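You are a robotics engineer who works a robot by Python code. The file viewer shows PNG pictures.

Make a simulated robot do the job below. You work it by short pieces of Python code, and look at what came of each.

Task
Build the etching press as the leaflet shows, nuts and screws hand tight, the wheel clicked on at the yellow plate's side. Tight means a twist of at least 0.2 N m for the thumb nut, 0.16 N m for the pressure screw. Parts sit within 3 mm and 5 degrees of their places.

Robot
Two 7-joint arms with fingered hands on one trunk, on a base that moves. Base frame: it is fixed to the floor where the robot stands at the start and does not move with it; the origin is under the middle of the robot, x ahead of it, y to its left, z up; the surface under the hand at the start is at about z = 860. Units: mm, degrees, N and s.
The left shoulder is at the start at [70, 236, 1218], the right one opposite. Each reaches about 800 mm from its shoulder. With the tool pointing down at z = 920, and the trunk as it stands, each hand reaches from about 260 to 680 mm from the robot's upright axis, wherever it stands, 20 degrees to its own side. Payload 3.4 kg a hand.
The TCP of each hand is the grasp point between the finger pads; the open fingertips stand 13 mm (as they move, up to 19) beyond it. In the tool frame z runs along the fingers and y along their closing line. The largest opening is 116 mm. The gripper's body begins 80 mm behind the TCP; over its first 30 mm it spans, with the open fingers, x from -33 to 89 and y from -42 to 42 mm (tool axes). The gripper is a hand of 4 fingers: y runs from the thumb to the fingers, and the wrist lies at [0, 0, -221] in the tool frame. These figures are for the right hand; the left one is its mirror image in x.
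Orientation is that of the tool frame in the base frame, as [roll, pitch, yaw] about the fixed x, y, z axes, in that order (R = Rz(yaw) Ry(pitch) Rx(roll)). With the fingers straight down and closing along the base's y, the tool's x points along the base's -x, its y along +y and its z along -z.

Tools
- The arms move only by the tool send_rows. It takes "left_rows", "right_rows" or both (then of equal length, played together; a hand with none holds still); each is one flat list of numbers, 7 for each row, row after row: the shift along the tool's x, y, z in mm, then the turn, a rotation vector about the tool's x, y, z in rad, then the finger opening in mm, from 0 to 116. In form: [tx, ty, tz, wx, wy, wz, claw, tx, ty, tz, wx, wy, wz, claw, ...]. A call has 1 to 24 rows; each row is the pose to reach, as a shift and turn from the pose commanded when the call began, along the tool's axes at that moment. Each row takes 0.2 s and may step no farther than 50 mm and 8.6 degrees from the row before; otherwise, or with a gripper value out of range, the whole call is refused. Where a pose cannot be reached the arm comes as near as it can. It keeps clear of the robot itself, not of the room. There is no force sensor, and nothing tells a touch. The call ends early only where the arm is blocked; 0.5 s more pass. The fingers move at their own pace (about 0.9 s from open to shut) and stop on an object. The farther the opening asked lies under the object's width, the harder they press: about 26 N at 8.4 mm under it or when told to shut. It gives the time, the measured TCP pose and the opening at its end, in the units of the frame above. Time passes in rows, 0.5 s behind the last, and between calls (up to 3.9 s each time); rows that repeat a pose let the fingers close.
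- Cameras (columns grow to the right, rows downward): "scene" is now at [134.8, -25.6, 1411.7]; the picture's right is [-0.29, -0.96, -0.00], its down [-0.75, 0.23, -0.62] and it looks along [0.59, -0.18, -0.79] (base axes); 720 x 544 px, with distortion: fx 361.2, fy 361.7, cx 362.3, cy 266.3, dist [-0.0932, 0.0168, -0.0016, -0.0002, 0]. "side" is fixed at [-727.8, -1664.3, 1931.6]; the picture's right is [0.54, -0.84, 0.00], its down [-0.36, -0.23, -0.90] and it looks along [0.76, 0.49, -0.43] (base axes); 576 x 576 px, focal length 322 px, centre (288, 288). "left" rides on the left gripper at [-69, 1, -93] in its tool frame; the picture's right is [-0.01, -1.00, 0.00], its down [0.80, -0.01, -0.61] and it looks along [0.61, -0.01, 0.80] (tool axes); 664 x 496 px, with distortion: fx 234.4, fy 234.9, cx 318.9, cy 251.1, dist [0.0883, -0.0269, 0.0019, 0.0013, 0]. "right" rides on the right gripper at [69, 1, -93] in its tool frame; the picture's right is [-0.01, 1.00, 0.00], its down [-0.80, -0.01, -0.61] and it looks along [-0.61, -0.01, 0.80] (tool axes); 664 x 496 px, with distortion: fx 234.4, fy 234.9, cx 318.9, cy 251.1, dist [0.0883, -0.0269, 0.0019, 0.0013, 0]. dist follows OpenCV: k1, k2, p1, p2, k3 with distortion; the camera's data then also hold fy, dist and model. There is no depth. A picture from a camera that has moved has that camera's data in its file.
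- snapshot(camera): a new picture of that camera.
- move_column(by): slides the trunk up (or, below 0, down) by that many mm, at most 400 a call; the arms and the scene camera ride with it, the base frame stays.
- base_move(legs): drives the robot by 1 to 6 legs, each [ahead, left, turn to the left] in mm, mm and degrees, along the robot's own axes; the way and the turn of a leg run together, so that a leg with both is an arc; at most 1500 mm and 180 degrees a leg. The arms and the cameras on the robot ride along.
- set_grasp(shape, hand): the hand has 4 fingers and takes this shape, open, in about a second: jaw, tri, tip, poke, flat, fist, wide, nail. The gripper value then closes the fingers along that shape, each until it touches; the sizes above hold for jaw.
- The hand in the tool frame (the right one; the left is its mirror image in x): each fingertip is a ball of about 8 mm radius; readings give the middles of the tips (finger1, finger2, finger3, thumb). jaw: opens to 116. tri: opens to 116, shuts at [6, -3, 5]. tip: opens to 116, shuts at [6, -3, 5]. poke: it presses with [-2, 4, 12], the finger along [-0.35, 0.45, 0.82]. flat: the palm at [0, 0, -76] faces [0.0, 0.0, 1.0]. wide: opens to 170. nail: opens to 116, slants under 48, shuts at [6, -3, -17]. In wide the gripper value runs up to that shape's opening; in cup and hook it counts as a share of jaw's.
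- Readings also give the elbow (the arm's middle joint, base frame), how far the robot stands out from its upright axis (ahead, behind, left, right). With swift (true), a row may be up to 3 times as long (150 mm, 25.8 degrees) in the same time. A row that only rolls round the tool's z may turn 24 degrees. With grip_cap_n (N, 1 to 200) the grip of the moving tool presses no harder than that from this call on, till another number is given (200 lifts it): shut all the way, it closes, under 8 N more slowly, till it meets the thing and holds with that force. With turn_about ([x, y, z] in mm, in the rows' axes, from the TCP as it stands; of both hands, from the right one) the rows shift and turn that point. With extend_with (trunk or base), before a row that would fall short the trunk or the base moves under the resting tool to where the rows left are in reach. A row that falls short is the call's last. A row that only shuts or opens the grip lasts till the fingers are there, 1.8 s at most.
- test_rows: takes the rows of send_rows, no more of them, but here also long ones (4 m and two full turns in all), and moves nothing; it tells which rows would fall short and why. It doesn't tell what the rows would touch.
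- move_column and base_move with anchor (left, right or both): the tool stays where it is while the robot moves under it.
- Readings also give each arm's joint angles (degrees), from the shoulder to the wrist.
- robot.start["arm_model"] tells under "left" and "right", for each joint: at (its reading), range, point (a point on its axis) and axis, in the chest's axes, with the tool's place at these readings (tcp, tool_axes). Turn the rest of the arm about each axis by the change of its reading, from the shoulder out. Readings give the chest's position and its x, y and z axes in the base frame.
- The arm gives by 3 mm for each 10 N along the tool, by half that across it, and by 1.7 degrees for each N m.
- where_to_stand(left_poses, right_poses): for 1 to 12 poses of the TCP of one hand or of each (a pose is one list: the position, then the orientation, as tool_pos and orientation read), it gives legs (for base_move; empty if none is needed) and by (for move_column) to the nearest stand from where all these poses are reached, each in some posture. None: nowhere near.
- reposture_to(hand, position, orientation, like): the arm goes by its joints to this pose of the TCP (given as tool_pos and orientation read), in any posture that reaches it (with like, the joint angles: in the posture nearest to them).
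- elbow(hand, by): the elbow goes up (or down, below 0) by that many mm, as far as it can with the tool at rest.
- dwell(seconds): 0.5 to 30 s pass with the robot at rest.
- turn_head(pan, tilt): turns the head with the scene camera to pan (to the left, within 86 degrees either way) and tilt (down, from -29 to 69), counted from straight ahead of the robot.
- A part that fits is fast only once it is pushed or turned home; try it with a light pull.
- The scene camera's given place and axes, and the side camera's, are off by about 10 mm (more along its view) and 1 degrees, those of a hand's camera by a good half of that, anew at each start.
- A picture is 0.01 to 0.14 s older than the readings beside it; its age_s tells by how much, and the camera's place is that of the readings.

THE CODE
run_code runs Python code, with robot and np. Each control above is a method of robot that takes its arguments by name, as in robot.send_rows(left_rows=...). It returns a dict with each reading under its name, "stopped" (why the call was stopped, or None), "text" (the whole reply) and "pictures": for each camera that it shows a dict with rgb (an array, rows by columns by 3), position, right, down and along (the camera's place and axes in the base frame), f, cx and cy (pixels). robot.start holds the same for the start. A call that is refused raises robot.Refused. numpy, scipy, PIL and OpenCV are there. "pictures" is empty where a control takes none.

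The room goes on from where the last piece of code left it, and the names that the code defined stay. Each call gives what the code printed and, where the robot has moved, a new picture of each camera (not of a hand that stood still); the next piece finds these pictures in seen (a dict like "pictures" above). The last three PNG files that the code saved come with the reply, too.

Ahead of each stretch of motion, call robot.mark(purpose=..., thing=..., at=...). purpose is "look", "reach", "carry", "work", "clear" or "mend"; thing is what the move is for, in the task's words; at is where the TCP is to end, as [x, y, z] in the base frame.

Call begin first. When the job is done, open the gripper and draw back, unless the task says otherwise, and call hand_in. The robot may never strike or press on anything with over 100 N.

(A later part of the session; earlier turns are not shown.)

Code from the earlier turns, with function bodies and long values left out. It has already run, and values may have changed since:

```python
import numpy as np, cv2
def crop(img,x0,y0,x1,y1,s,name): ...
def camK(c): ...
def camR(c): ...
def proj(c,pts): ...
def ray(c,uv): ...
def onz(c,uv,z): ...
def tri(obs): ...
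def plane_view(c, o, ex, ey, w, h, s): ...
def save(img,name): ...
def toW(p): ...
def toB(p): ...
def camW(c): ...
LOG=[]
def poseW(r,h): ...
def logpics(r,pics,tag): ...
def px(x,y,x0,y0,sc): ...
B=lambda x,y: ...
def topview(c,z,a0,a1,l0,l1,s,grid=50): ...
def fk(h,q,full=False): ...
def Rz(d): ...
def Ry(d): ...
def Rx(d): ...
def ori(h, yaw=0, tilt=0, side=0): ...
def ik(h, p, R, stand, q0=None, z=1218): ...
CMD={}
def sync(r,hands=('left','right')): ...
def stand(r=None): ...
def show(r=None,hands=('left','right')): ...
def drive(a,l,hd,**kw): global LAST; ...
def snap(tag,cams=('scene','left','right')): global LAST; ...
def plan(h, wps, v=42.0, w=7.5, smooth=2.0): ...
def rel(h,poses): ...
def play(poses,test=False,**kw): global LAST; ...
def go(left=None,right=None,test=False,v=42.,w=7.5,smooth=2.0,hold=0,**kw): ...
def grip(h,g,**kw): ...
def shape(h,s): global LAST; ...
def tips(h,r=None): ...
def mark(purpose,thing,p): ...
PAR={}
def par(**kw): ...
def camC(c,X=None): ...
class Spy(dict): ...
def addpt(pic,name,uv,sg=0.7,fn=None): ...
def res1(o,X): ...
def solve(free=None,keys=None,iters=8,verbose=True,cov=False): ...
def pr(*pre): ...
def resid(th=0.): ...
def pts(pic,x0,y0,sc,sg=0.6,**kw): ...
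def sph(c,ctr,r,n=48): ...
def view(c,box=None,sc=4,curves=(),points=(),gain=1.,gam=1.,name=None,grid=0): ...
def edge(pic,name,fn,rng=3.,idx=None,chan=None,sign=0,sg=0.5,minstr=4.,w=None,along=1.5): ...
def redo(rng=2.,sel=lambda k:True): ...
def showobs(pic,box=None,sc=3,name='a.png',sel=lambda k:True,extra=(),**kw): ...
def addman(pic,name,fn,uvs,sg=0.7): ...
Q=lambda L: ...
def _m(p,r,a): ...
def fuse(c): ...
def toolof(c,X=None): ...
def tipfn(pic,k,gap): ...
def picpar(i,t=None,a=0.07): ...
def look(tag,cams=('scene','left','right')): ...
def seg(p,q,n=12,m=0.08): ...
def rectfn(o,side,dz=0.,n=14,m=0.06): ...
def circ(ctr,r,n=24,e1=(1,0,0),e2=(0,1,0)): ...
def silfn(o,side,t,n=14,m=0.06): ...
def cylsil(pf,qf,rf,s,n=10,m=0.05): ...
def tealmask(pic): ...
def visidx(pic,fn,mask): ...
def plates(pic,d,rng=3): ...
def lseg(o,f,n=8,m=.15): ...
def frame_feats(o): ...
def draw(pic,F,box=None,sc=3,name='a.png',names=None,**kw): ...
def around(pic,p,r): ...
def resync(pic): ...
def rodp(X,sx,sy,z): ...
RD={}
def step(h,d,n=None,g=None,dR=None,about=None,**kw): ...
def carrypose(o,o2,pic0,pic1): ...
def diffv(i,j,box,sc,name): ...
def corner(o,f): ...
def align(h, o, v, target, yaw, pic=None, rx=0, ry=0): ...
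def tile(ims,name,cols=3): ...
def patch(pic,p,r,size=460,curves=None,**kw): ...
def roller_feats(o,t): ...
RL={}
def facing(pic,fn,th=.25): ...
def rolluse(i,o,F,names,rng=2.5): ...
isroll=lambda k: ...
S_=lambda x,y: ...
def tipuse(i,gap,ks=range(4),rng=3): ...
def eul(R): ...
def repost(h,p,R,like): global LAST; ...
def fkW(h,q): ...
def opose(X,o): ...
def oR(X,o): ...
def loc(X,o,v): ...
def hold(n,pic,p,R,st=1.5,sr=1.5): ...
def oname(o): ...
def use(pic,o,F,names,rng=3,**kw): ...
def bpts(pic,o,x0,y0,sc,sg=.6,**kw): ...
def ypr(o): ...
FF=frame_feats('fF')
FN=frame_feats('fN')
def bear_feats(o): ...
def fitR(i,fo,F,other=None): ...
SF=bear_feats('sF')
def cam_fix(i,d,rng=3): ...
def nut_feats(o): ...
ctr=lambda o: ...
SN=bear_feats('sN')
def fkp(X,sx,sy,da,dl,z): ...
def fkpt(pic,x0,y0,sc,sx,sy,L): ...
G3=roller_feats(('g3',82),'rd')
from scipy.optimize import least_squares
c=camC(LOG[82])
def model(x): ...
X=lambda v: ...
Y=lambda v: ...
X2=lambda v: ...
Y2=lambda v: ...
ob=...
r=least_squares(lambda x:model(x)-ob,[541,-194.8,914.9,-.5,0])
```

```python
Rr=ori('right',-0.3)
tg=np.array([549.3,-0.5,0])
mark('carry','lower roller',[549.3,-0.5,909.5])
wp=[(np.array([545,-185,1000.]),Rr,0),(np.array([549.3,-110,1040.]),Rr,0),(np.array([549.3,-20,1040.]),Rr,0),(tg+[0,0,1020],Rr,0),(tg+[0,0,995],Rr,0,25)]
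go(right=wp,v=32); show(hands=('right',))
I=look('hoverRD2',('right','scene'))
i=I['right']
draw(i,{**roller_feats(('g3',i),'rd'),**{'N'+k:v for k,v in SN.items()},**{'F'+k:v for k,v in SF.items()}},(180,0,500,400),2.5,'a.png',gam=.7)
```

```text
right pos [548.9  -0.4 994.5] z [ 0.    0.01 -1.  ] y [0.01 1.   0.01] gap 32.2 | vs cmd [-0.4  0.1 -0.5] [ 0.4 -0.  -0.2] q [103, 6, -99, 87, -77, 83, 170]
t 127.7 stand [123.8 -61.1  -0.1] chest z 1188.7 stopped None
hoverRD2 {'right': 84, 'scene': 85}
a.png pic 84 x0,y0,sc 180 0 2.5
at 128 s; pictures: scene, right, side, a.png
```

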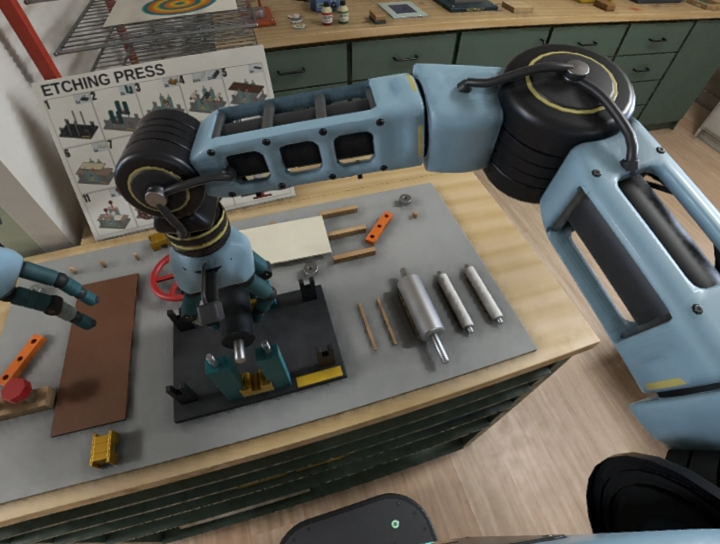

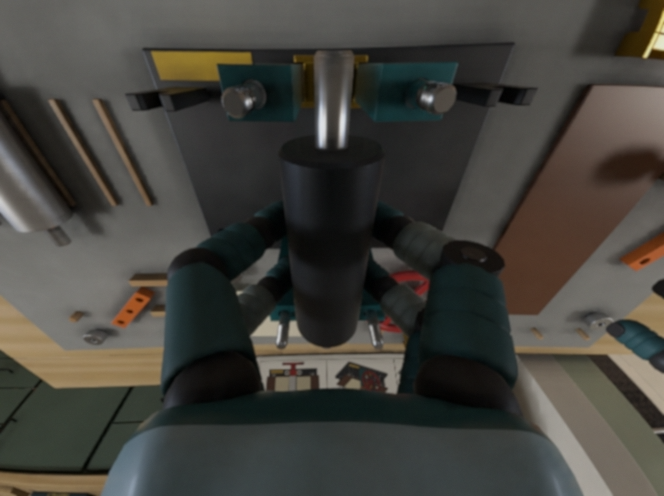

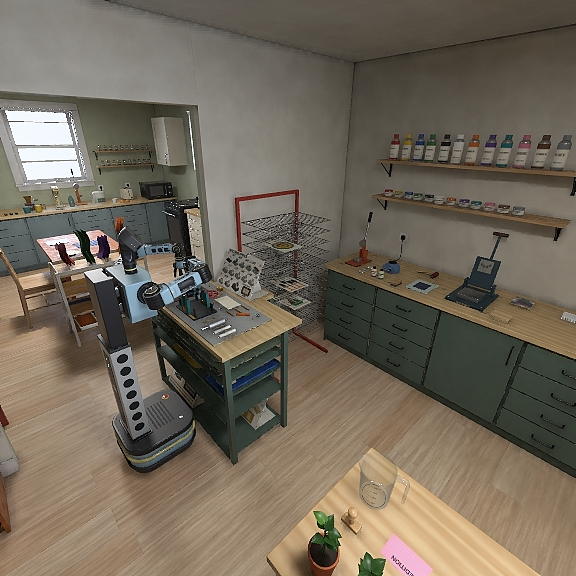

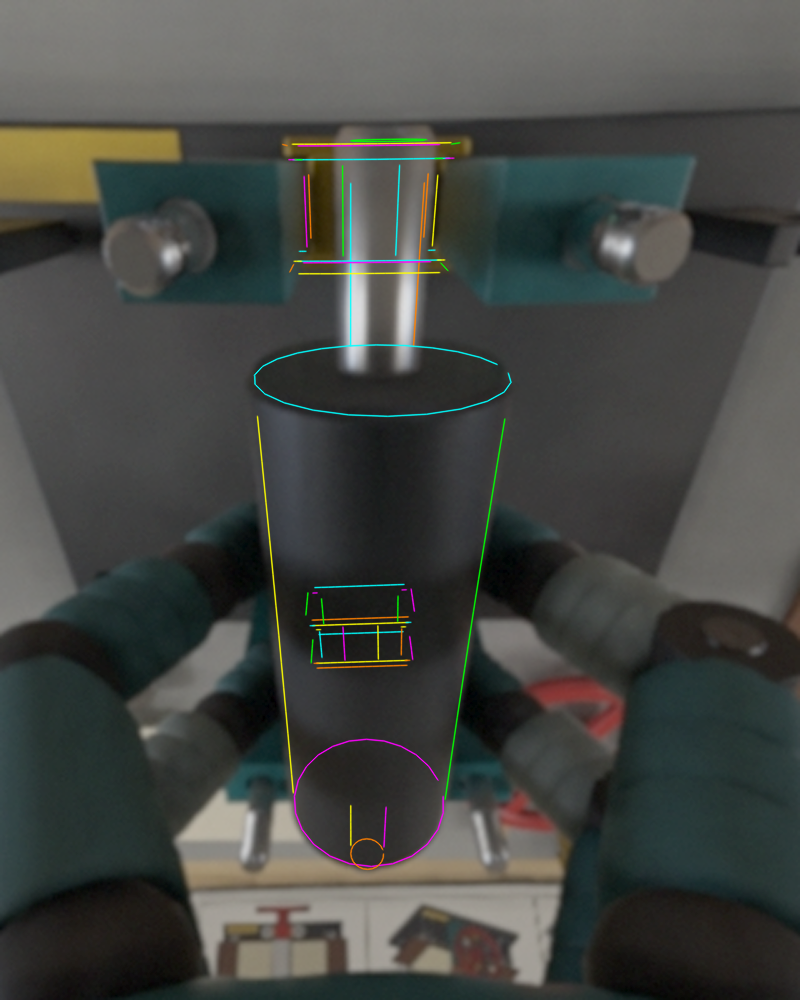

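```python
print(list(RD.keys())[:40]); print(list(FN.keys())); print(list(SN.keys()))
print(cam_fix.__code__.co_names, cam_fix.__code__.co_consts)
draw(84,{**{'N'+k:v for k,v in FN.items()},**{'F'+k:v for k,v in FF.items()},**RD},(200,30,480,370),3,'a.png',gam=.7)
```

```text
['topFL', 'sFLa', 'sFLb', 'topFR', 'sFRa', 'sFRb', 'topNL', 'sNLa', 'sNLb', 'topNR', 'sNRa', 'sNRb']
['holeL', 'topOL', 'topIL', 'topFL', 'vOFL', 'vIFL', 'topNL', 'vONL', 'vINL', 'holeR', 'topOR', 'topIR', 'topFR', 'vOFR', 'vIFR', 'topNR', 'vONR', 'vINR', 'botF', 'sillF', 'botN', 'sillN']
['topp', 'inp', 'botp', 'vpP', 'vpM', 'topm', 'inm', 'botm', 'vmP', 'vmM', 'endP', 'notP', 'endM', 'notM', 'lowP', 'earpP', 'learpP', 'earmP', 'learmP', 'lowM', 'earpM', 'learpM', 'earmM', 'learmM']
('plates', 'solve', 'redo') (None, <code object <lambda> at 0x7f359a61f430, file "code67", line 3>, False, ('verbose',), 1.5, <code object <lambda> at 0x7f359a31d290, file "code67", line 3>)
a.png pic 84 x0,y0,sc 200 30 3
at 128 s; pictures: a.png
```

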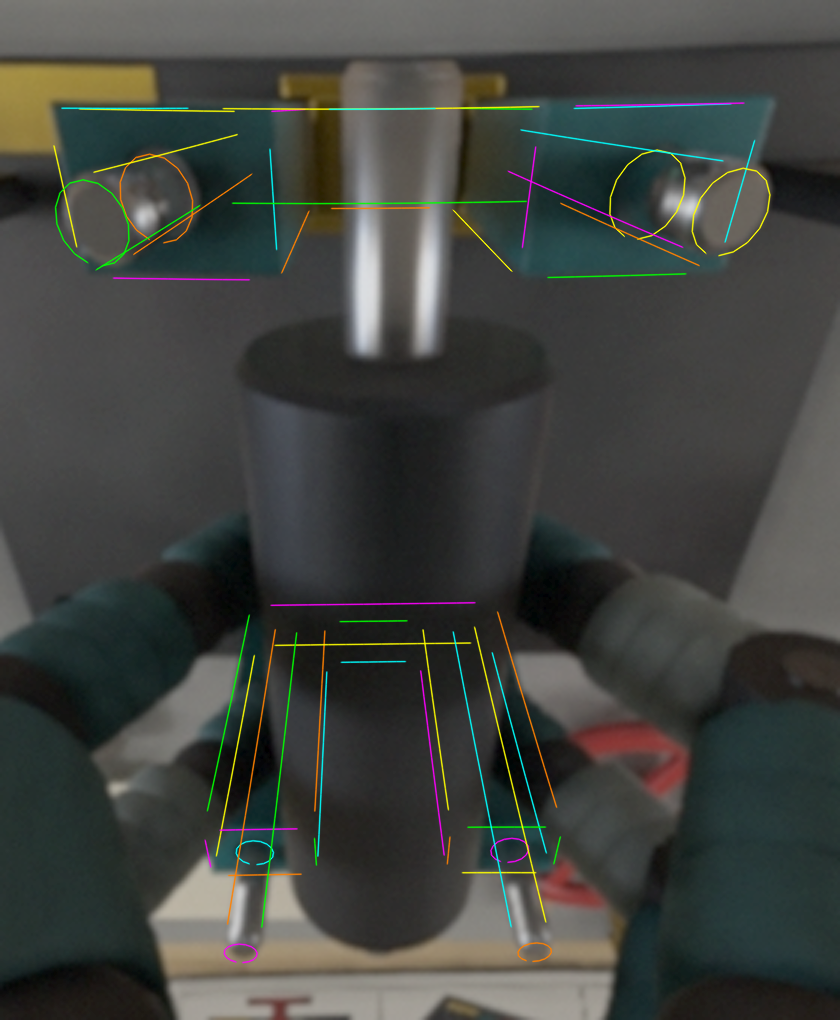

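```python
i=84
print([k for k in PAR if k.startswith('p84') or k.startswith('c84') or '84' in k])
def picfree(i): return lambda k:k.startswith('p%d_'%i)
use(i,'fN',FN,'topNL topNR topFL topFR topOL',3); use(i,'fF',FF,'topFL topFR topOL topOR',3); plates(i,dict(base='NLR'))
solve(free=picfree(i)); pr('p84')
showobs(i,(130,30,530,370),2.5,'a.png',gam=.7)
print(toolof(LOG[i]))
```

```text
['p84_0', 'p84_1', 'p84_2', 'p84_3', 'p84_4', 'p84_5']
rms px 1.15 n 6
p84 0=0.04(0.25) 1=0.53(0.17) 2=0.25(0.14) 3=0.00(0.05) 4=-0.05(0.05) 5=-0.02(0.05)
a.png pic 84 x0,y0,sc 130 30 2.5
(array([549.65,  -1.04, 994.54]), array([[-1.  ,  0.01,  0.  ],
       [ 0.01,  1.  ,  0.01],
       [-0.  ,  0.01, -1.  ]]))
at 128 s; pictures: a.png
```

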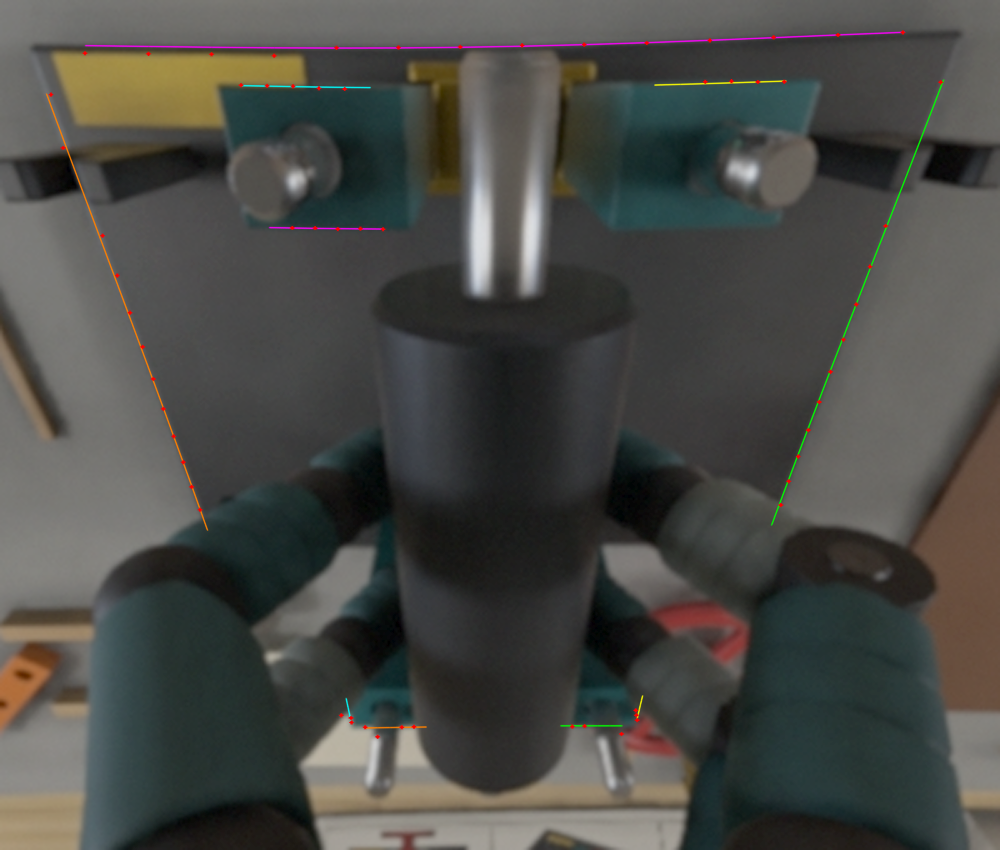

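```python
p=CMD['right'][0]+[-0.3,0.45,0]
go(right=[(np.array([p[0],p[1],940.]),Rr,0,25),(np.array([p[0],p[1],924.]),Rr,0,10)]); show(hands=('right',))
I=look('lowRD',('right',)); i=I['right']
draw(i,{**{'N'+k:v for k,v in SN.items()}},(230,0,440,260),4,'a.png',gam=.7)
```

```text
right pos [547.7  -0.5 925. ] z [-0.    0.01 -1.  ] y [0.01 1.   0.01] gap 32.2 | vs cmd [-1.3 -0.5  1. ] [ 0.4  0.1 -0.2] q [97, 4, -105, 87, -82, 76, 171]
t 129.3 stand [123.8 -61.1  -0.1] chest z 1188.7 stopped None
lowRD {'right': 86}
a.png pic 86 x0,y0,sc 230 0 4
at 129 s; pictures: scene, right, side, a.png
```

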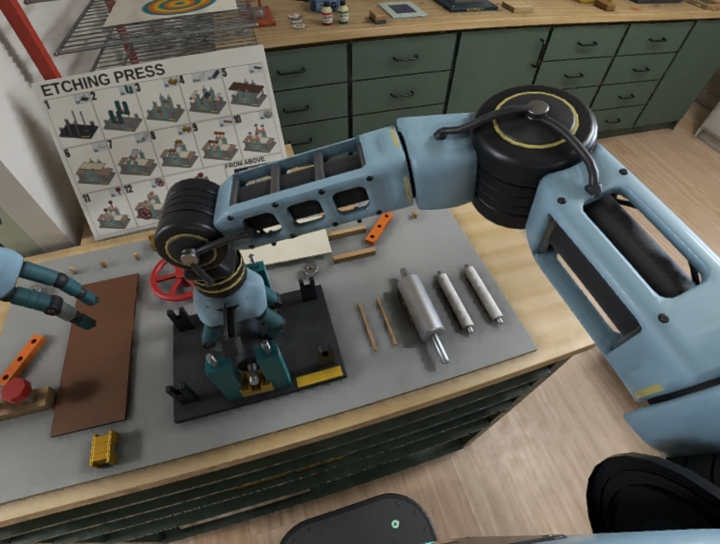

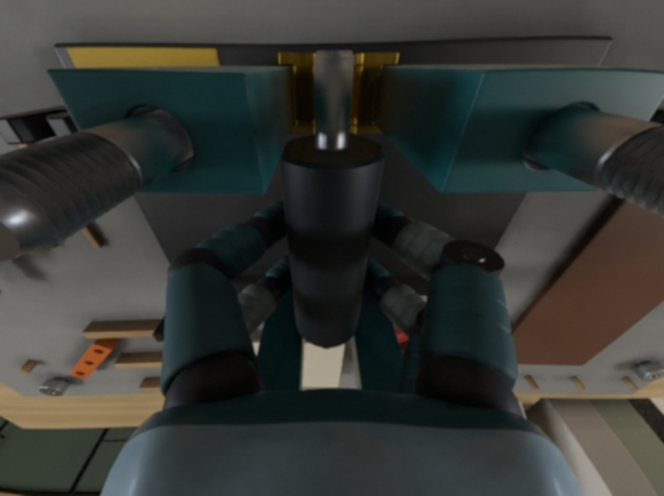

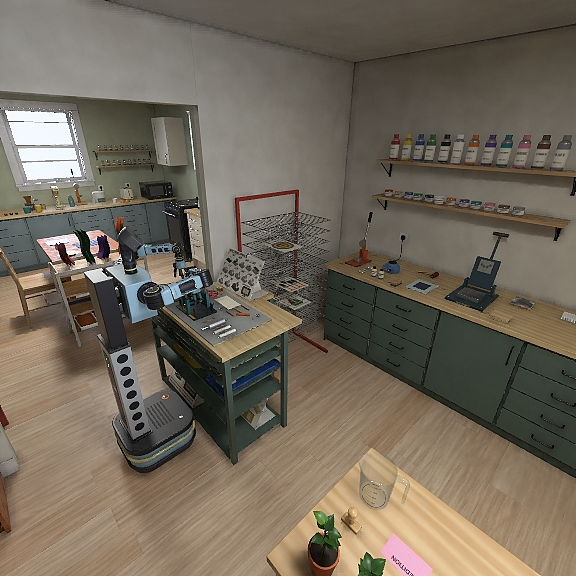

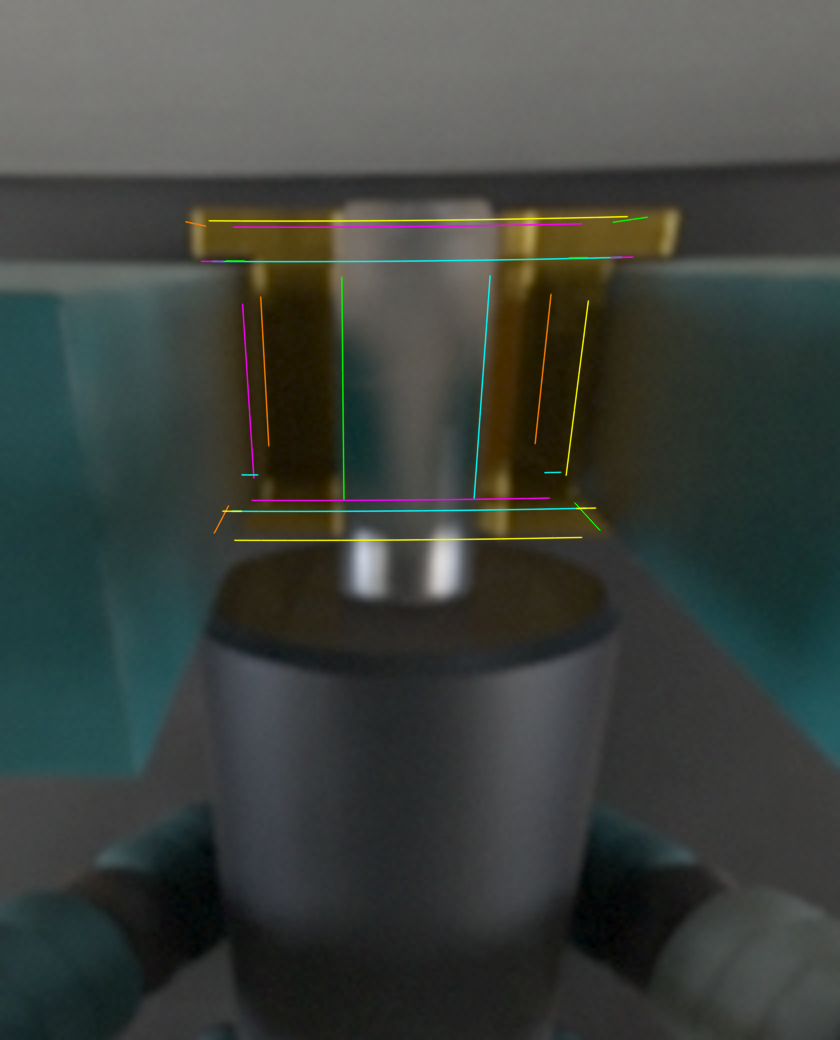

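```python
i=86
draw(i,{**{'N'+k:v for k,v in FN.items()}},(30,20,664,260),2,'a.png',gam=.7)
print(toolof(LOG[i]))
```

```text
a.png pic 86 x0,y0,sc 30 20 2
(array([548.66,  -0.71, 924.29]), array([[-1.  ,  0.01, -0.  ],
       [ 0.01,  1.  ,  0.01],
       [ 0.  ,  0.01, -1.  ]]))
at 129 s; pictures: a.png
```

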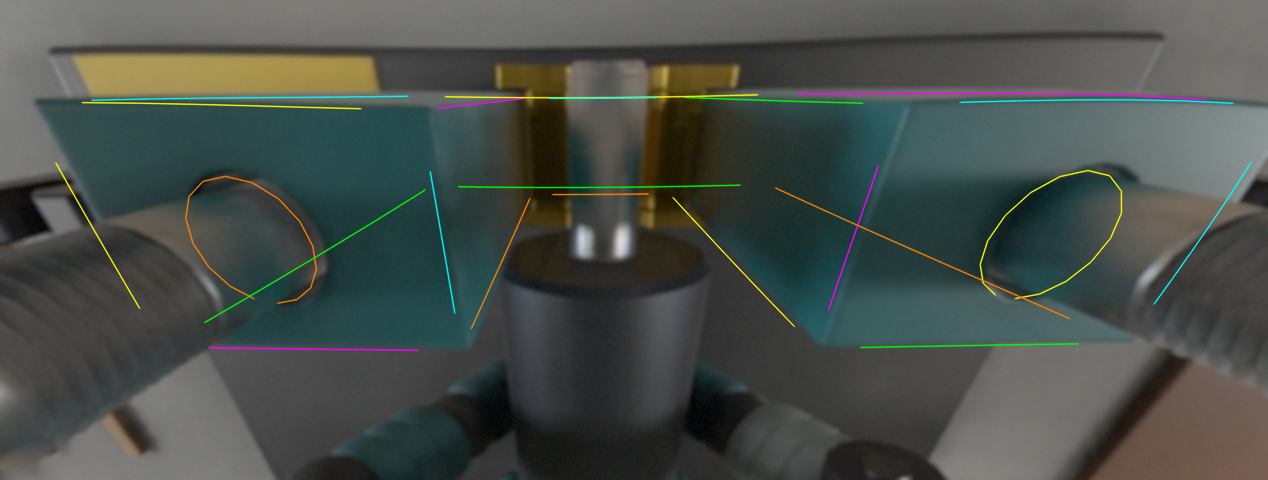

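```python
c=camC(LOG[86]); P=lambda x,y:px(x,y,230,0,4)
for n,(x,y,z) in dict(nL1=(340,235,917),nR1=(520,235,917),nL2=(338,520,917),nR2=(497,520,917),bL=(192,235,917),bR=(680,235,917),in1=(280,540,917),in2=(540,538,917),sL=(339,215,928.3),sR=(493,215,928.3),sL2=(343,570,928.3),sR2=(471,570,928.3),eL=(205,625,928.3),eR=(620,620,928.3)).items(): print(n,onz(c,P(x,y),z).round(2))
pr('sN');pr('sF');pr('fN');pr('fF'); print([k for k in PAR if k.endswith('_yaw')])
```

```text
nL1 [[469.85  -5.51 917.  ]]
nR1 [[470.12  10.43 917.  ]]
nL2 [[491.89  -6.21 917.  ]]
nR2 [[492.17  10.41 917.  ]]
bL [[469.75 -18.62 917.  ]]
bR [[470.49  24.52 917.  ]]
in1 [[493.69 -12.4  917.  ]]
in2 [[493.95  15.09 917.  ]]
sL [[468.83  -5.43 928.3 ]]
sR [[469.03   6.69 928.3 ]]
sL2 [[494.04  -5.62 928.3 ]]
sR2 [[494.24   6.78 928.3 ]]
eL [[498.94 -19.57 928.3 ]]
eR [[499.13  21.92 928.3 ]]
sN a=481.40(0.00) l=1.20(0.00) z=916.80(0.00) yaw=-0.50(0.00)
sF a=617.09(0.57) l=-0.75(0.50) z=917.63(0.94) yaw=1.73(0.79) rx=0.18(1.10) ry=1.47(1.26)
fN a=481.46(0.20) l=1.30(0.19) z=984.91(0.39) yaw=-0.61(0.15) rx=-0.06(0.10) ry=-0.21(0.11)
fF a=617.27(0.21) l=0.08(0.19) z=984.71(0.42) yaw=-0.11(0.14) rx=-0.19(0.10) ry=-0.12(0.11)
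['mat_yaw', 'bed_yaw', 'felt_yaw', 'base_yaw', 'yel_yaw', 'fA_yaw', 'fB_yaw', 'rod_yaw', 'hA_yaw', 'hA2_yaw', 'hB_yaw', 'hB2_yaw', 'hC_yaw', 'U1_yaw', 'B1_yaw', 'U2_yaw', 'RD_yaw', 'RS_yaw', 'W1_yaw', 'W2_yaw', 'h1_yaw', 'g1_yaw', 'fF_yaw', 'fN_yaw', 'sF_yaw', 'B2_yaw', 'N4_yaw', 'N1_yaw', 'g2_yaw', 'sN_yaw', 'g3_yaw', 'RD2_yaw']
at 129 s; pictures: none, as the robot has not moved
```

```python
p=CMD['right'][0]+[0.4,1.2,0]
go(right=[(np.array([p[0],p[1],921.]),Rr,0,8),(np.array([p[0],p[1],909.]),Rr,0,5)]); show(hands=('right',))
I=look('inRD',('right',)); i=I['right']
tile([view(86,(260,20,410,370),3,gam=.7),view(i,(260,20,410,370),3,gam=.7)],'a.png',2)
```

```text
right pos [548.3   1.3 908.8] z [-0.    0.01 -1.  ] y [0.01 1.   0.01] gap 32.3 | vs cmd [-1.1  0.1 -0.2] [ 0.4  0.1 -0.2] q [95, 4, -106, 86, -84, 75, 171]
t 130.6 stand [123.8 -61.1  -0.1] chest z 1188.7 stopped None
inRD {'right': 87}
at 131 s; pictures: scene, right, side, a.png
```

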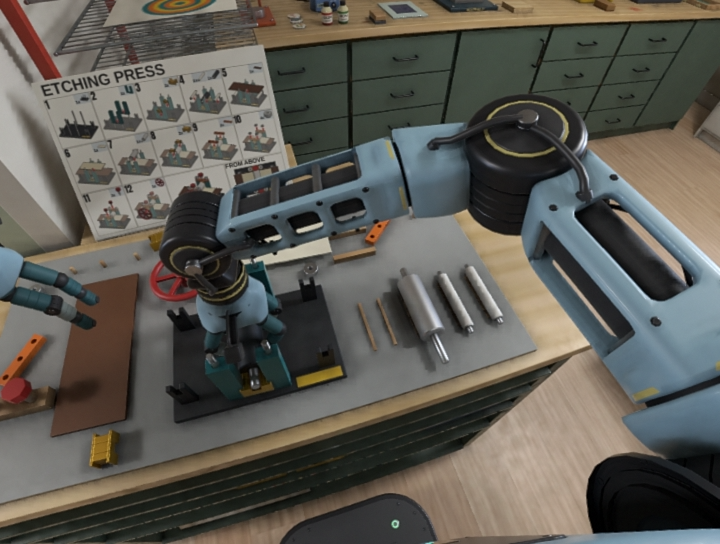

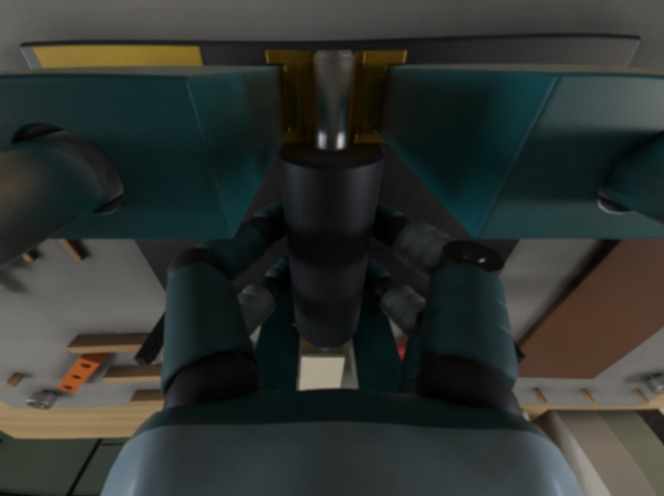

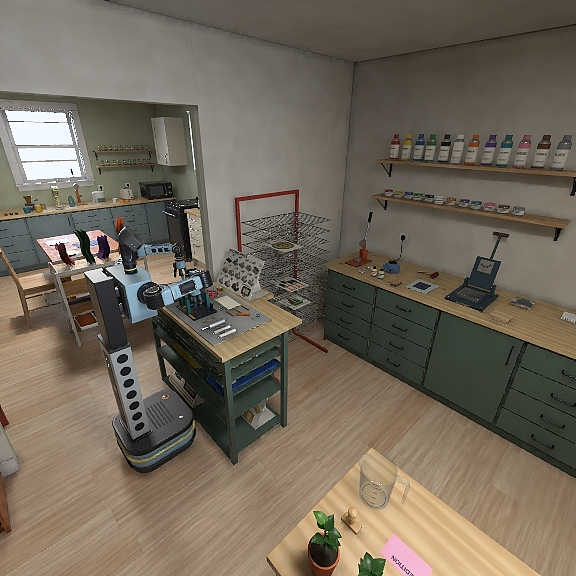

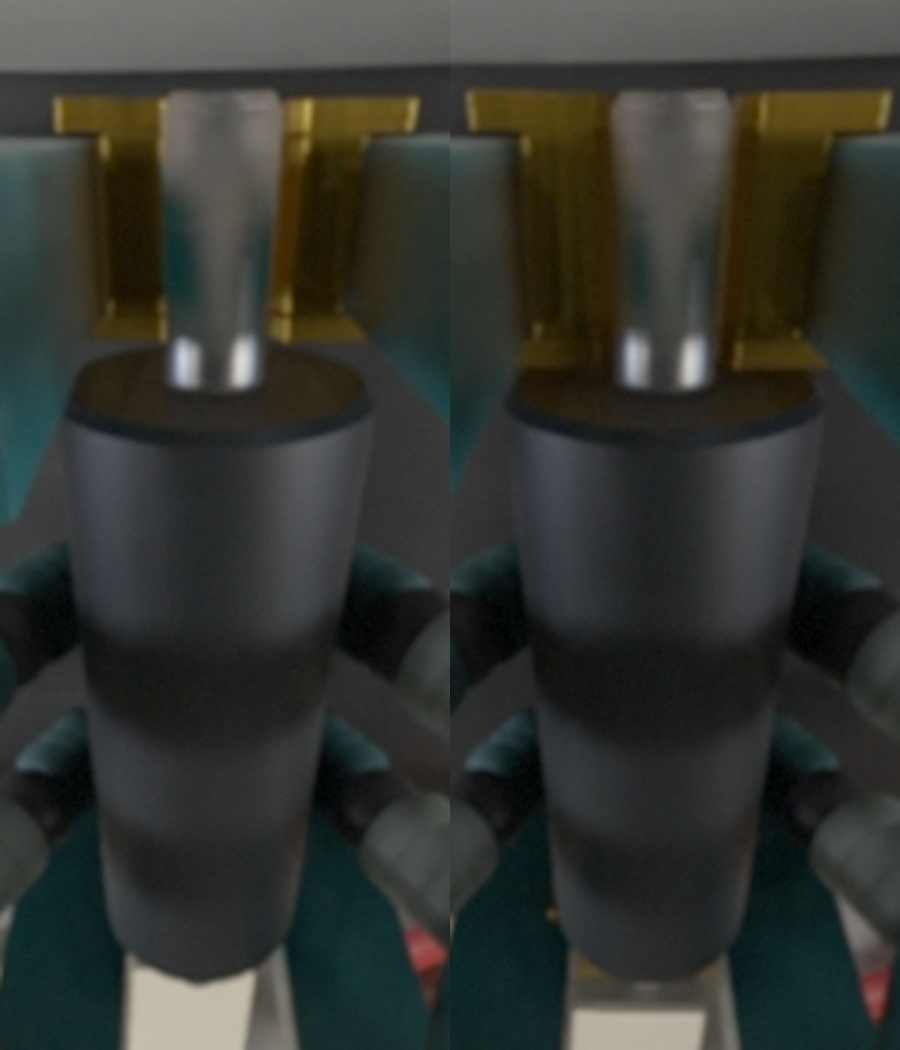

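```python
p=CMD['right'][0].copy()
go(right=[(p+[0,0,-1.5],Rr,0,5)]); show(hands=('right',))
mark('clear','lower roller',[549,0,965])
grip('right',52)
I=look('relRD',('right',)); i=I['right']
tile([view(87,(260,20,410,370),3,gam=.7),view(i,(260,20,410,370),3,gam=.7)],'a.png',2); show(hands=('right',))
```

```text
right pos [549.6   1.2 907.2] z [-0.    0.01 -1.  ] y [0.01 1.   0.01] gap 32.3 | vs cmd [ 0.2  0.1 -0.3] [ 0.4  0.1 -0.2] q [95, 3, -106, 86, -84, 74, 171]
t 131.5 stand [123.8 -61.1  -0.1] chest z 1188.7 stopped None
relRD {'right': 88}
right pos [549.4   0.6 907.4] z [ 0.    0.01 -1.  ] y [0.01 1.   0.01] gap 52.4 | vs cmd [-0.  -0.5 -0.1] [ 0.4 -0.  -0.2] q [95, 3, -106, 86, -84, 74, 171]
t 132.6 stand [123.8 -61.1  -0.1] chest z 1189.0 stopped None
at 133 s; pictures: scene, right, side, a.png
```

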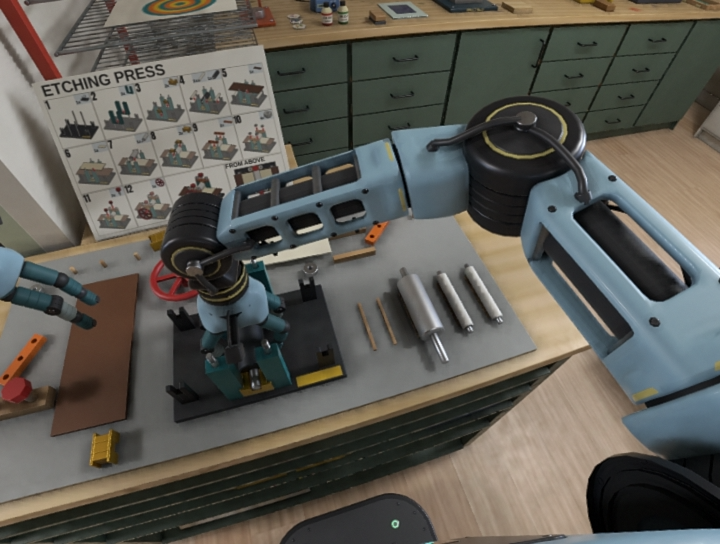

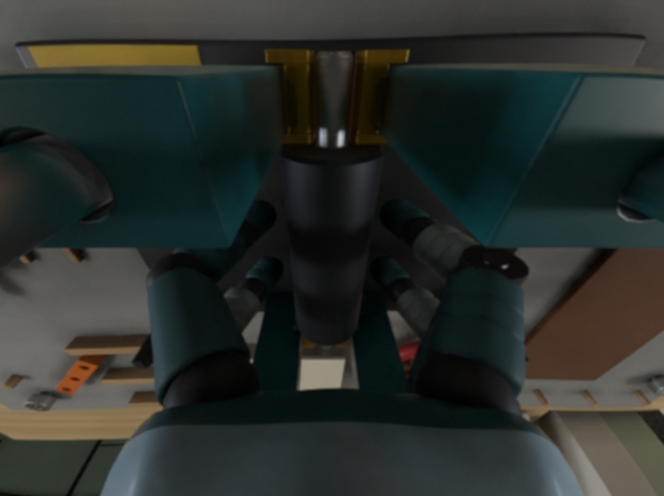

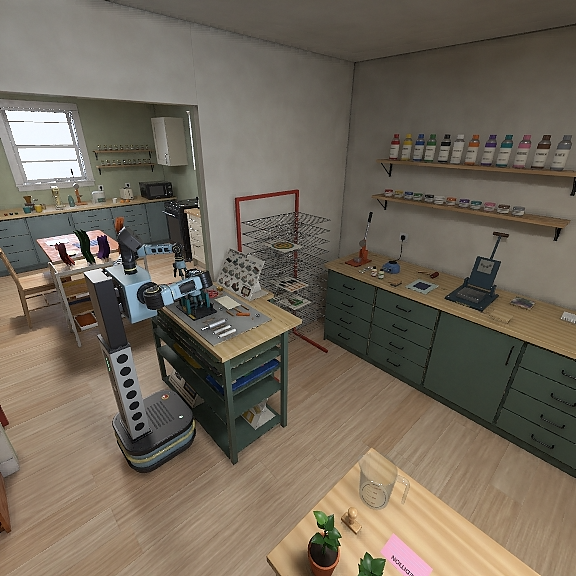

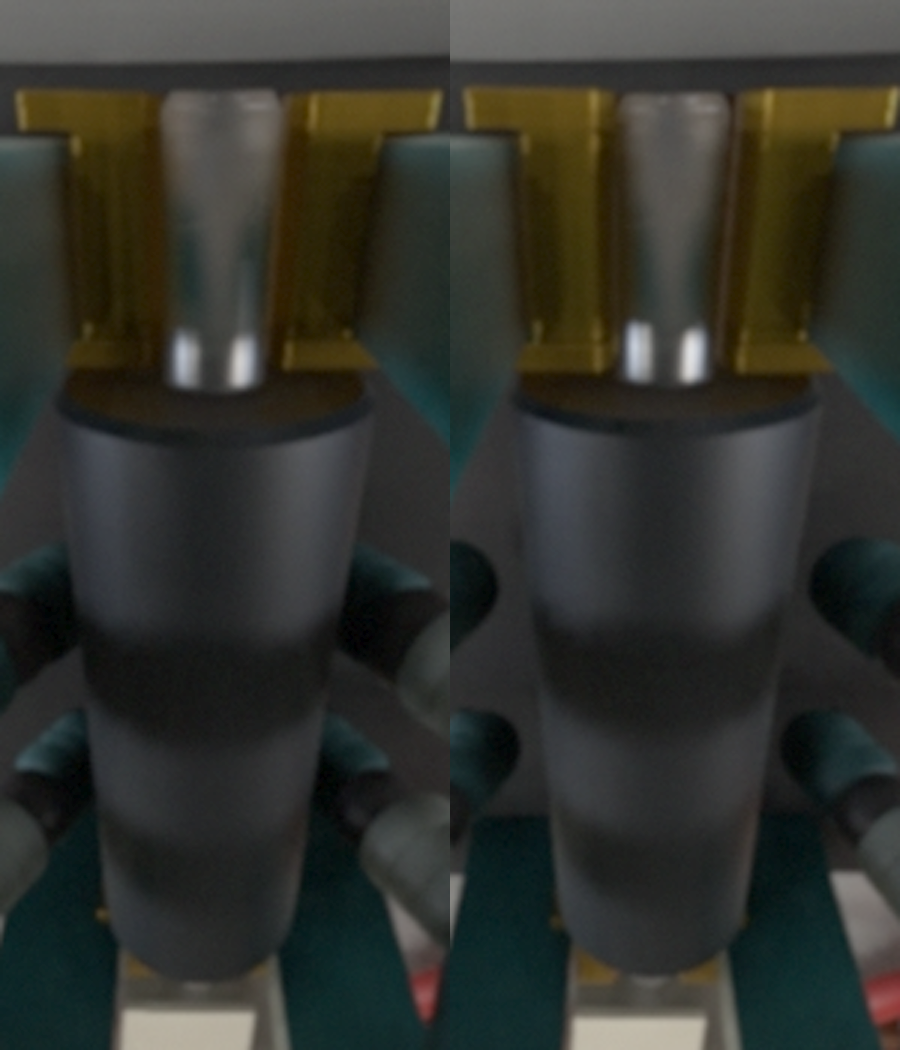

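```python
i=88
par(RD3_a=(549.3,3),RD3_l=(0.6,3),RD3_z=(909,5),RD3_yaw=(-.5,2))
F3=roller_feats('RD3','rd')
for it in range(3):
    rolluse(i,'RD3',F3,'bodya bodyb eN eF',3 if it==0 else 2)
    solve(free=lambda k:k.startswith('RD3_'),verbose=it==2)
pr('RD3'); 
showobs(i,(260,20,410,370),3,'a.png',gam=.6)
view(i,(255,35,420,185),6,gam=.6,name='b.png')
```

```text
rms px 0.148 n 4
RD3 a=549.30(3.00) l=0.38(0.78) z=909.09(4.84) yaw=-0.67(0.66)
a.png pic 88 x0,y0,sc 260 20 3
b.png pic 88 x0,y0,sc 255 35 6
at 133 s; pictures: a.png, b.png
```

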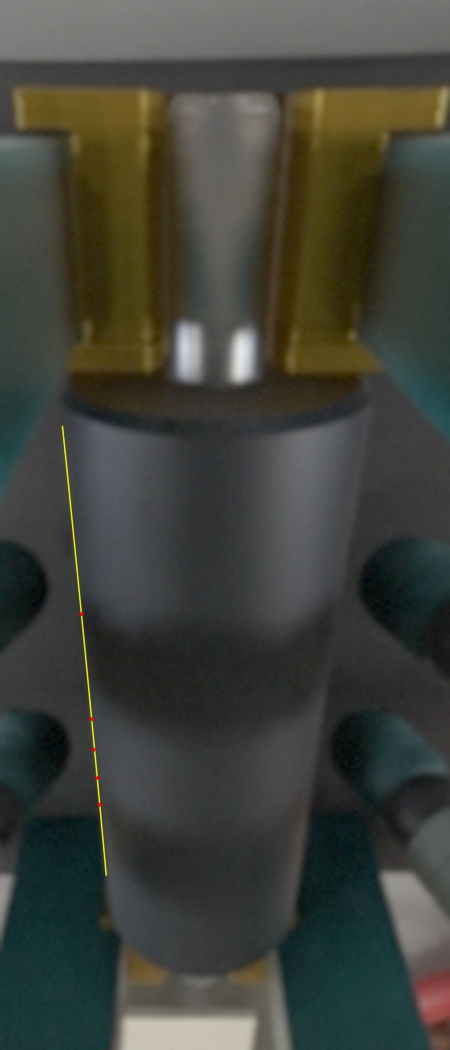

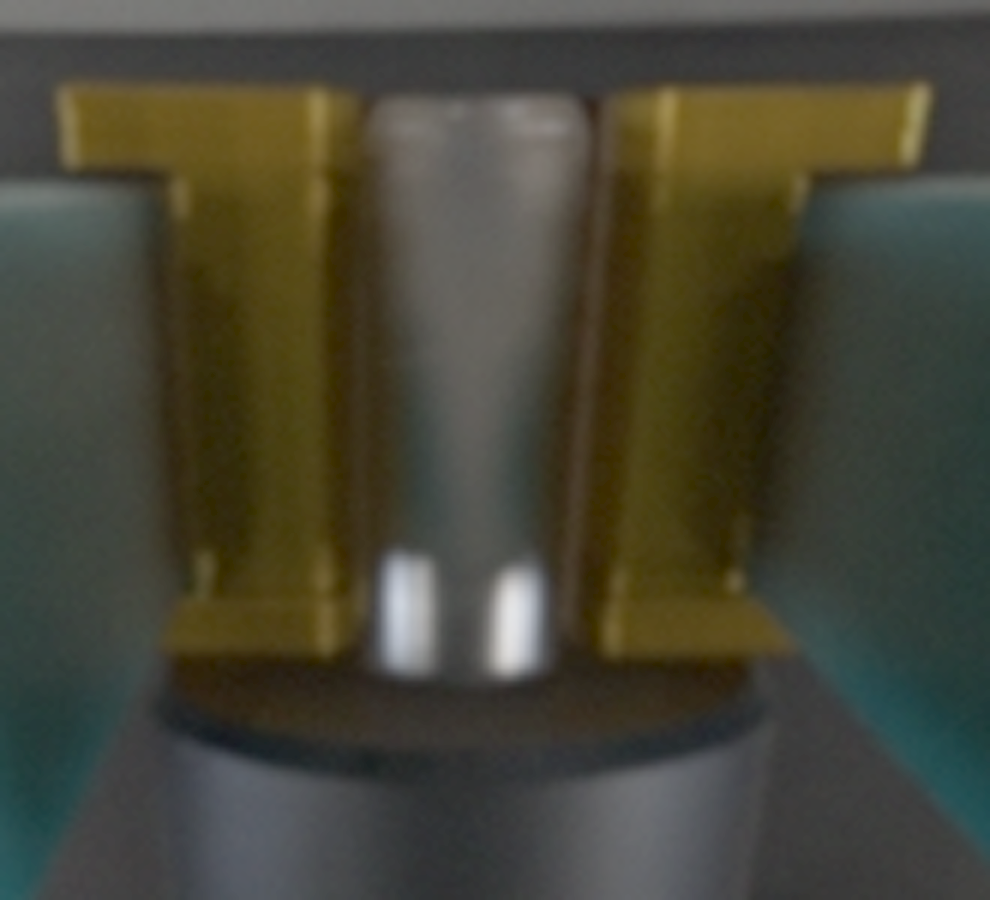

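```python
def fingerpts(i,uvs,x=19):
    c=camC(LOG[i]); p,R=toolof(LOG[i]); out=[]
    for uv in uvs:
        d=np.ravel(ray(c,np.array(uv,float))); o=np.array(c['position'] if isinstance(c,dict) and 'position' in c else c['p'])
        ot=R.T@(o-p); dt=R.T@d; t=(x-ot[0])/dt[0]; out.append((ot+t*dt).round(1))
    return out
print(camC(LOG[84]).keys())
view(84,(150,180,540,420),3,gam=.6,name='a.png')
view(84,(0,70,180,260),5,gam=.7,name='b.png')
view(82,(0,70,280,310),4,gam=.7,name='c.png')
```

```text
dict_keys(['position', 'right', 'down', 'along', 'f', 'cx', 'cy', 'fy', 'dist', 'model', 'age_s', 'rgb', 'name', 'tag', 'id', 'rd', 'raw', 'fused', 'cmd'])
a.png pic 84 x0,y0,sc 150 180 3
b.png pic 84 x0,y0,sc 0 70 5
c.png pic 82 x0,y0,sc 0 70 4
at 133 s; pictures: a.png, b.png, c.png
```

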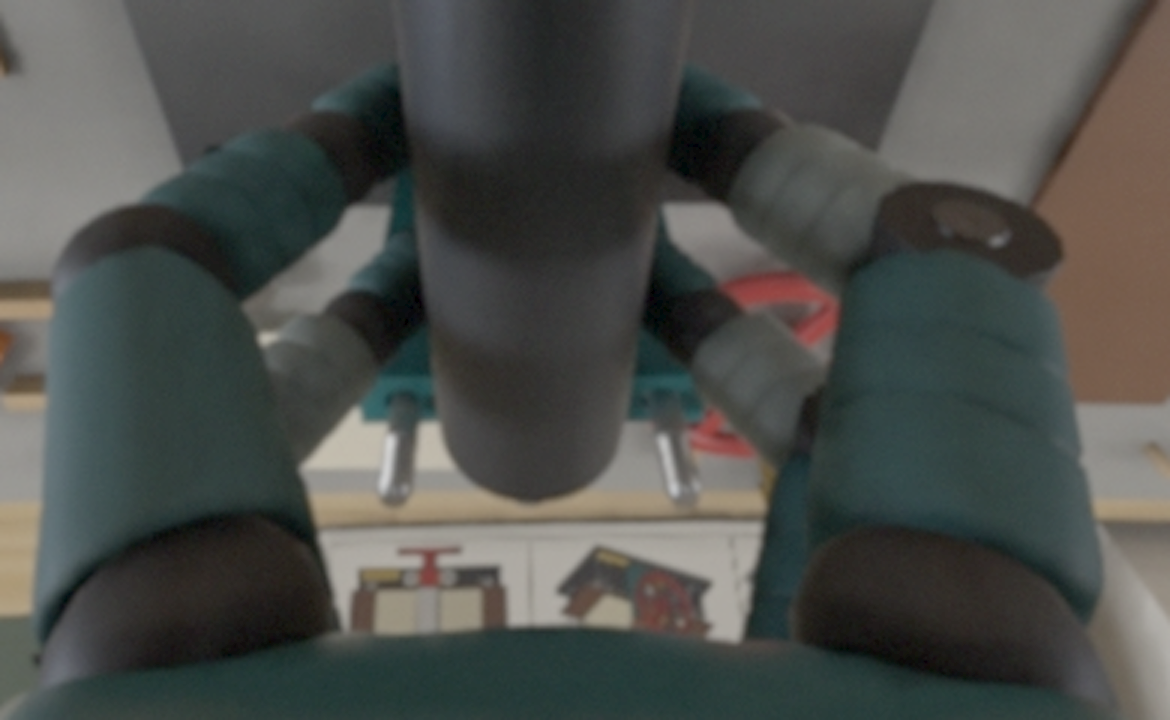

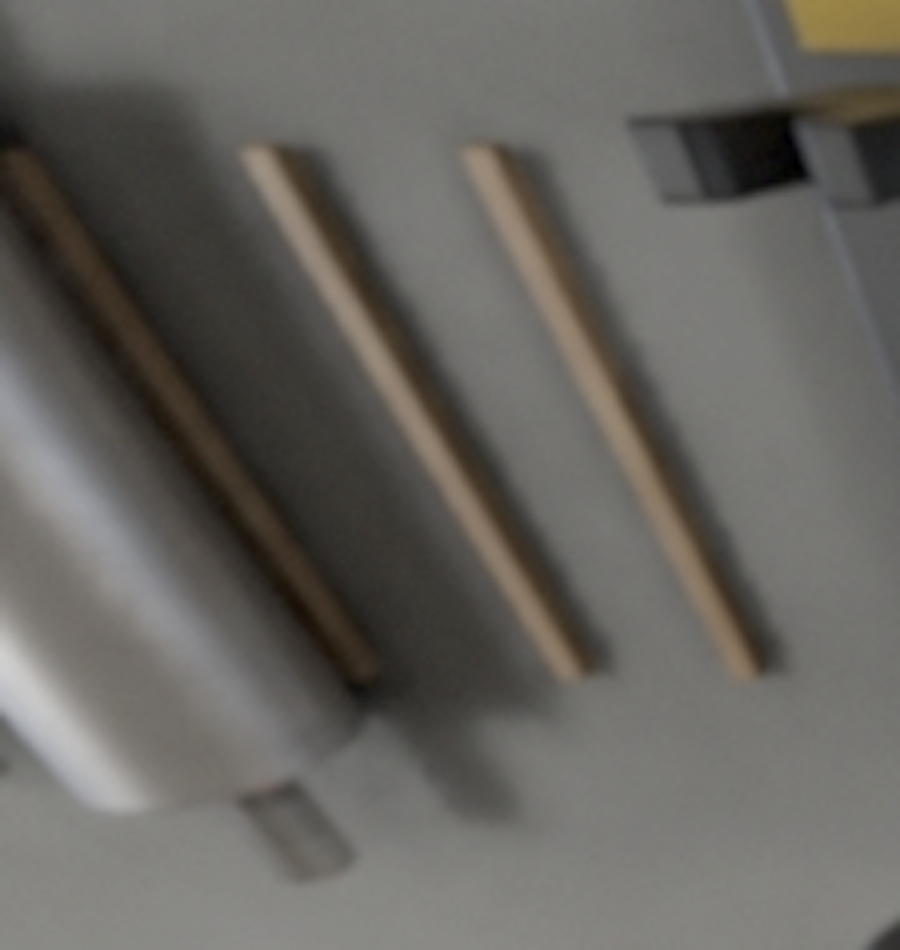

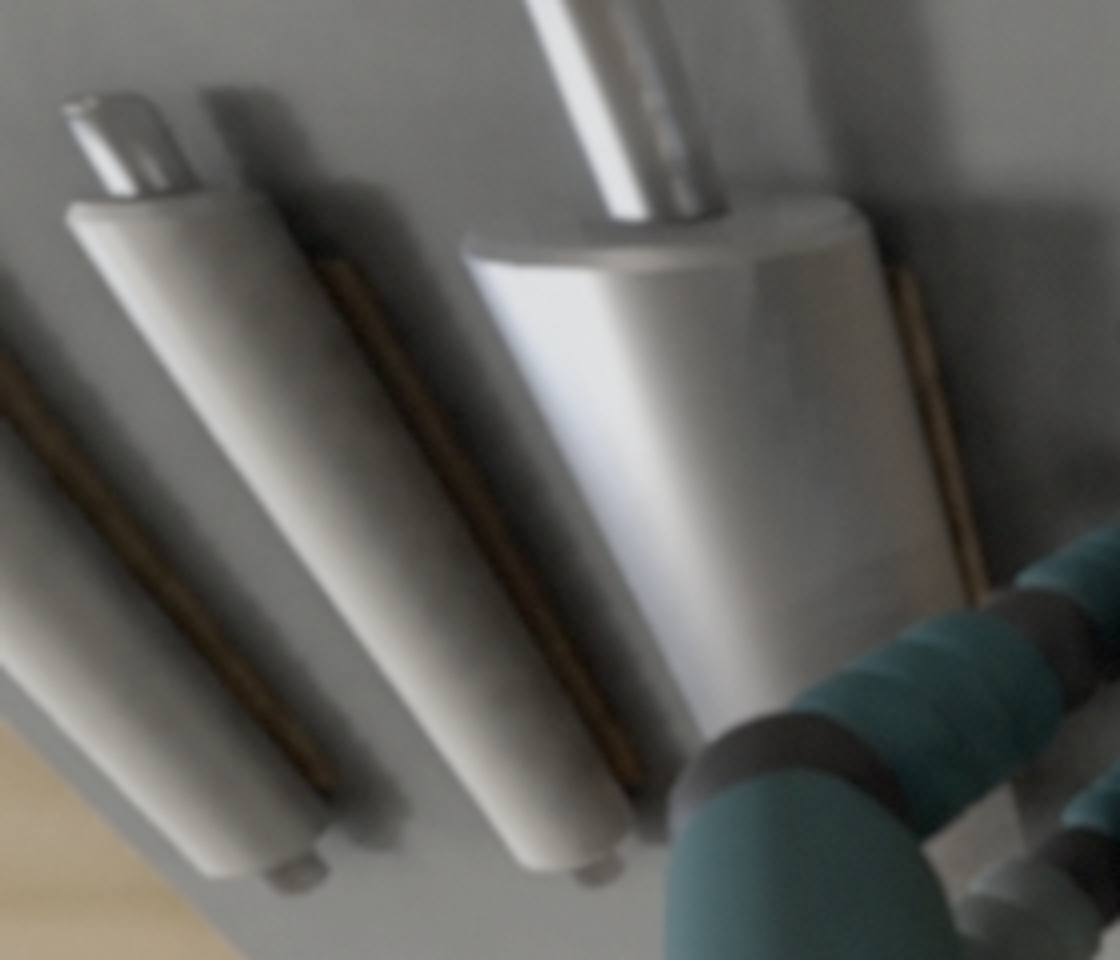

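```python
P=lambda x,y:px(x,y,150,180,3)
print('dist joint, mid joint, base', fingerpts(84,[P(345,150),P(150,255),P(190,620),P(715,150),P(965,250),P(950,620)]))
print(np.round(tips('right'),1) if not isinstance(tips('right'),dict) else tips('right'))
c=camC(LOG[84]);P=lambda x,y:px(x,y,0,70,5)
for z in (872,874): print([onz(c,P(*q),z).round(1) for q in [(242,150),(275,147),(560,682),(585,678),(462,150),(495,147),(735,680),(758,678)]])
c=camC(LOG[82]);P=lambda x,y:px(x,y,0,70,4)
for z in (870,872,874): print([onz(c,P(*q),z).round(1) for q in [(325,262),(352,262),(640,775),(340,785),(915,268)]])
```

```text
dist joint, mid joint, base [array([ 19. , -29.1, -10.8]), array([ 19. , -48.6, -35.3]), array([ 19. , -28.1, -77.6]), array([ 19. ,  27.6, -10.8]), array([ 19. ,  52.6, -34. ]), array([ 19. ,  29.6, -77.1])]
[[530.5  34.9 904.1]
 [569.   34.8 903.3]
 [568.6 -33.1 903.1]
 [529.8 -33.4 903.4]]
[array([[ 494.5, -214.2,  872. ]]), array([[ 494.1, -208.9,  872. ]]), array([[ 584.8, -215.4,  872. ]]), array([[ 583.9, -210.2,  872. ]]), array([[ 494.6, -180.7,  872. ]]), array([[ 494.2, -175.5,  872. ]]), array([[ 584.4, -181.4,  872. ]]), array([[ 584. , -176.8,  872. ]])]
[array([[ 494.3, -212.4,  874. ]]), array([[ 493.9, -207.1,  874. ]]), array([[ 583.8, -213.6,  874. ]]), array([[ 583. , -208.3,  874. ]]), array([[ 494.4, -179.2,  874. ]]), array([[ 494., -174.,  874.]]), array([[ 583.4, -179.9,  874. ]]), array([[ 583. , -175.2,  874. ]])]
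[array([[ 493.3, -325.7,  870. ]]), array([[ 493.3, -322.2,  870. ]]), array([[ 582.7, -323.1,  870. ]]), array([[ 584., -378.,  870.]]), array([[ 493.2, -248.8,  870. ]])]
[array([[ 492.9, -323.9,  872. ]]), array([[ 492.9, -320.5,  872. ]]), array([[ 581.1, -321.4,  872. ]]), array([[ 582.3, -375.5,  872. ]]), array([[ 492.7, -248.2,  872. ]])]
[array([[ 492.5, -322.1,  874. ]]), array([[ 492.4, -318.8,  874. ]]), array([[ 579.4, -319.7,  874. ]]), array([[ 580.6, -373. ,  874. ]]), array([[ 492.3, -247.5,  874. ]])]
at 133 s; pictures: none, as the robot has not moved
```

```python
pr('W1');pr('W2');pr('w')
p=CMD['right'][0].copy()
mark('reach','support roller',[537.7,-333.7,885])
Rw=ori('right',0.2)
go(right=[(np.array([p[0],p[1],945.]),Rr,52,30),(np.array([548,-25,972.]),Rr,52),(np.array([540,-290,965.]),Rw,28),(np.array([537.7,-333.7,940.]),Rw,28),(np.array([537.7,-333.7,915.]),Rw,28,25)]); show(hands=('right',))
I=look('overW1',('right','scene')); i=I['right']
draw(i,RL['W1'],(230,40,440,360),3,'a.png',gam=.7)
```

```text
W1 a=537.52(0.23) l=-334.13(0.33) z=878.89(0.48) yaw=-0.15(0.11)
W2 a=537.43(0.27) l=-389.17(0.44) z=878.69(0.52) yaw=-0.88(0.15)
w 
right pos [ 537.6 -333.9  913.8] z [ 0.01  0.   -1.  ] y [-0.  1.  0.] gap 27.2 | vs cmd [-0.1 -0.2 -1.2] [ 0.2 -0.3 -0.2] q [103, 68, -115, 119, -92, 76, 140]
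t 136.4 stand [123.8 -61.1  -0.1] chest z 1189.2 stopped None
overW1 {'right': 89, 'scene': 90}
a.png pic 89 x0,y0,sc 230 40 3
at 136 s; pictures: scene, right, side, a.png
```

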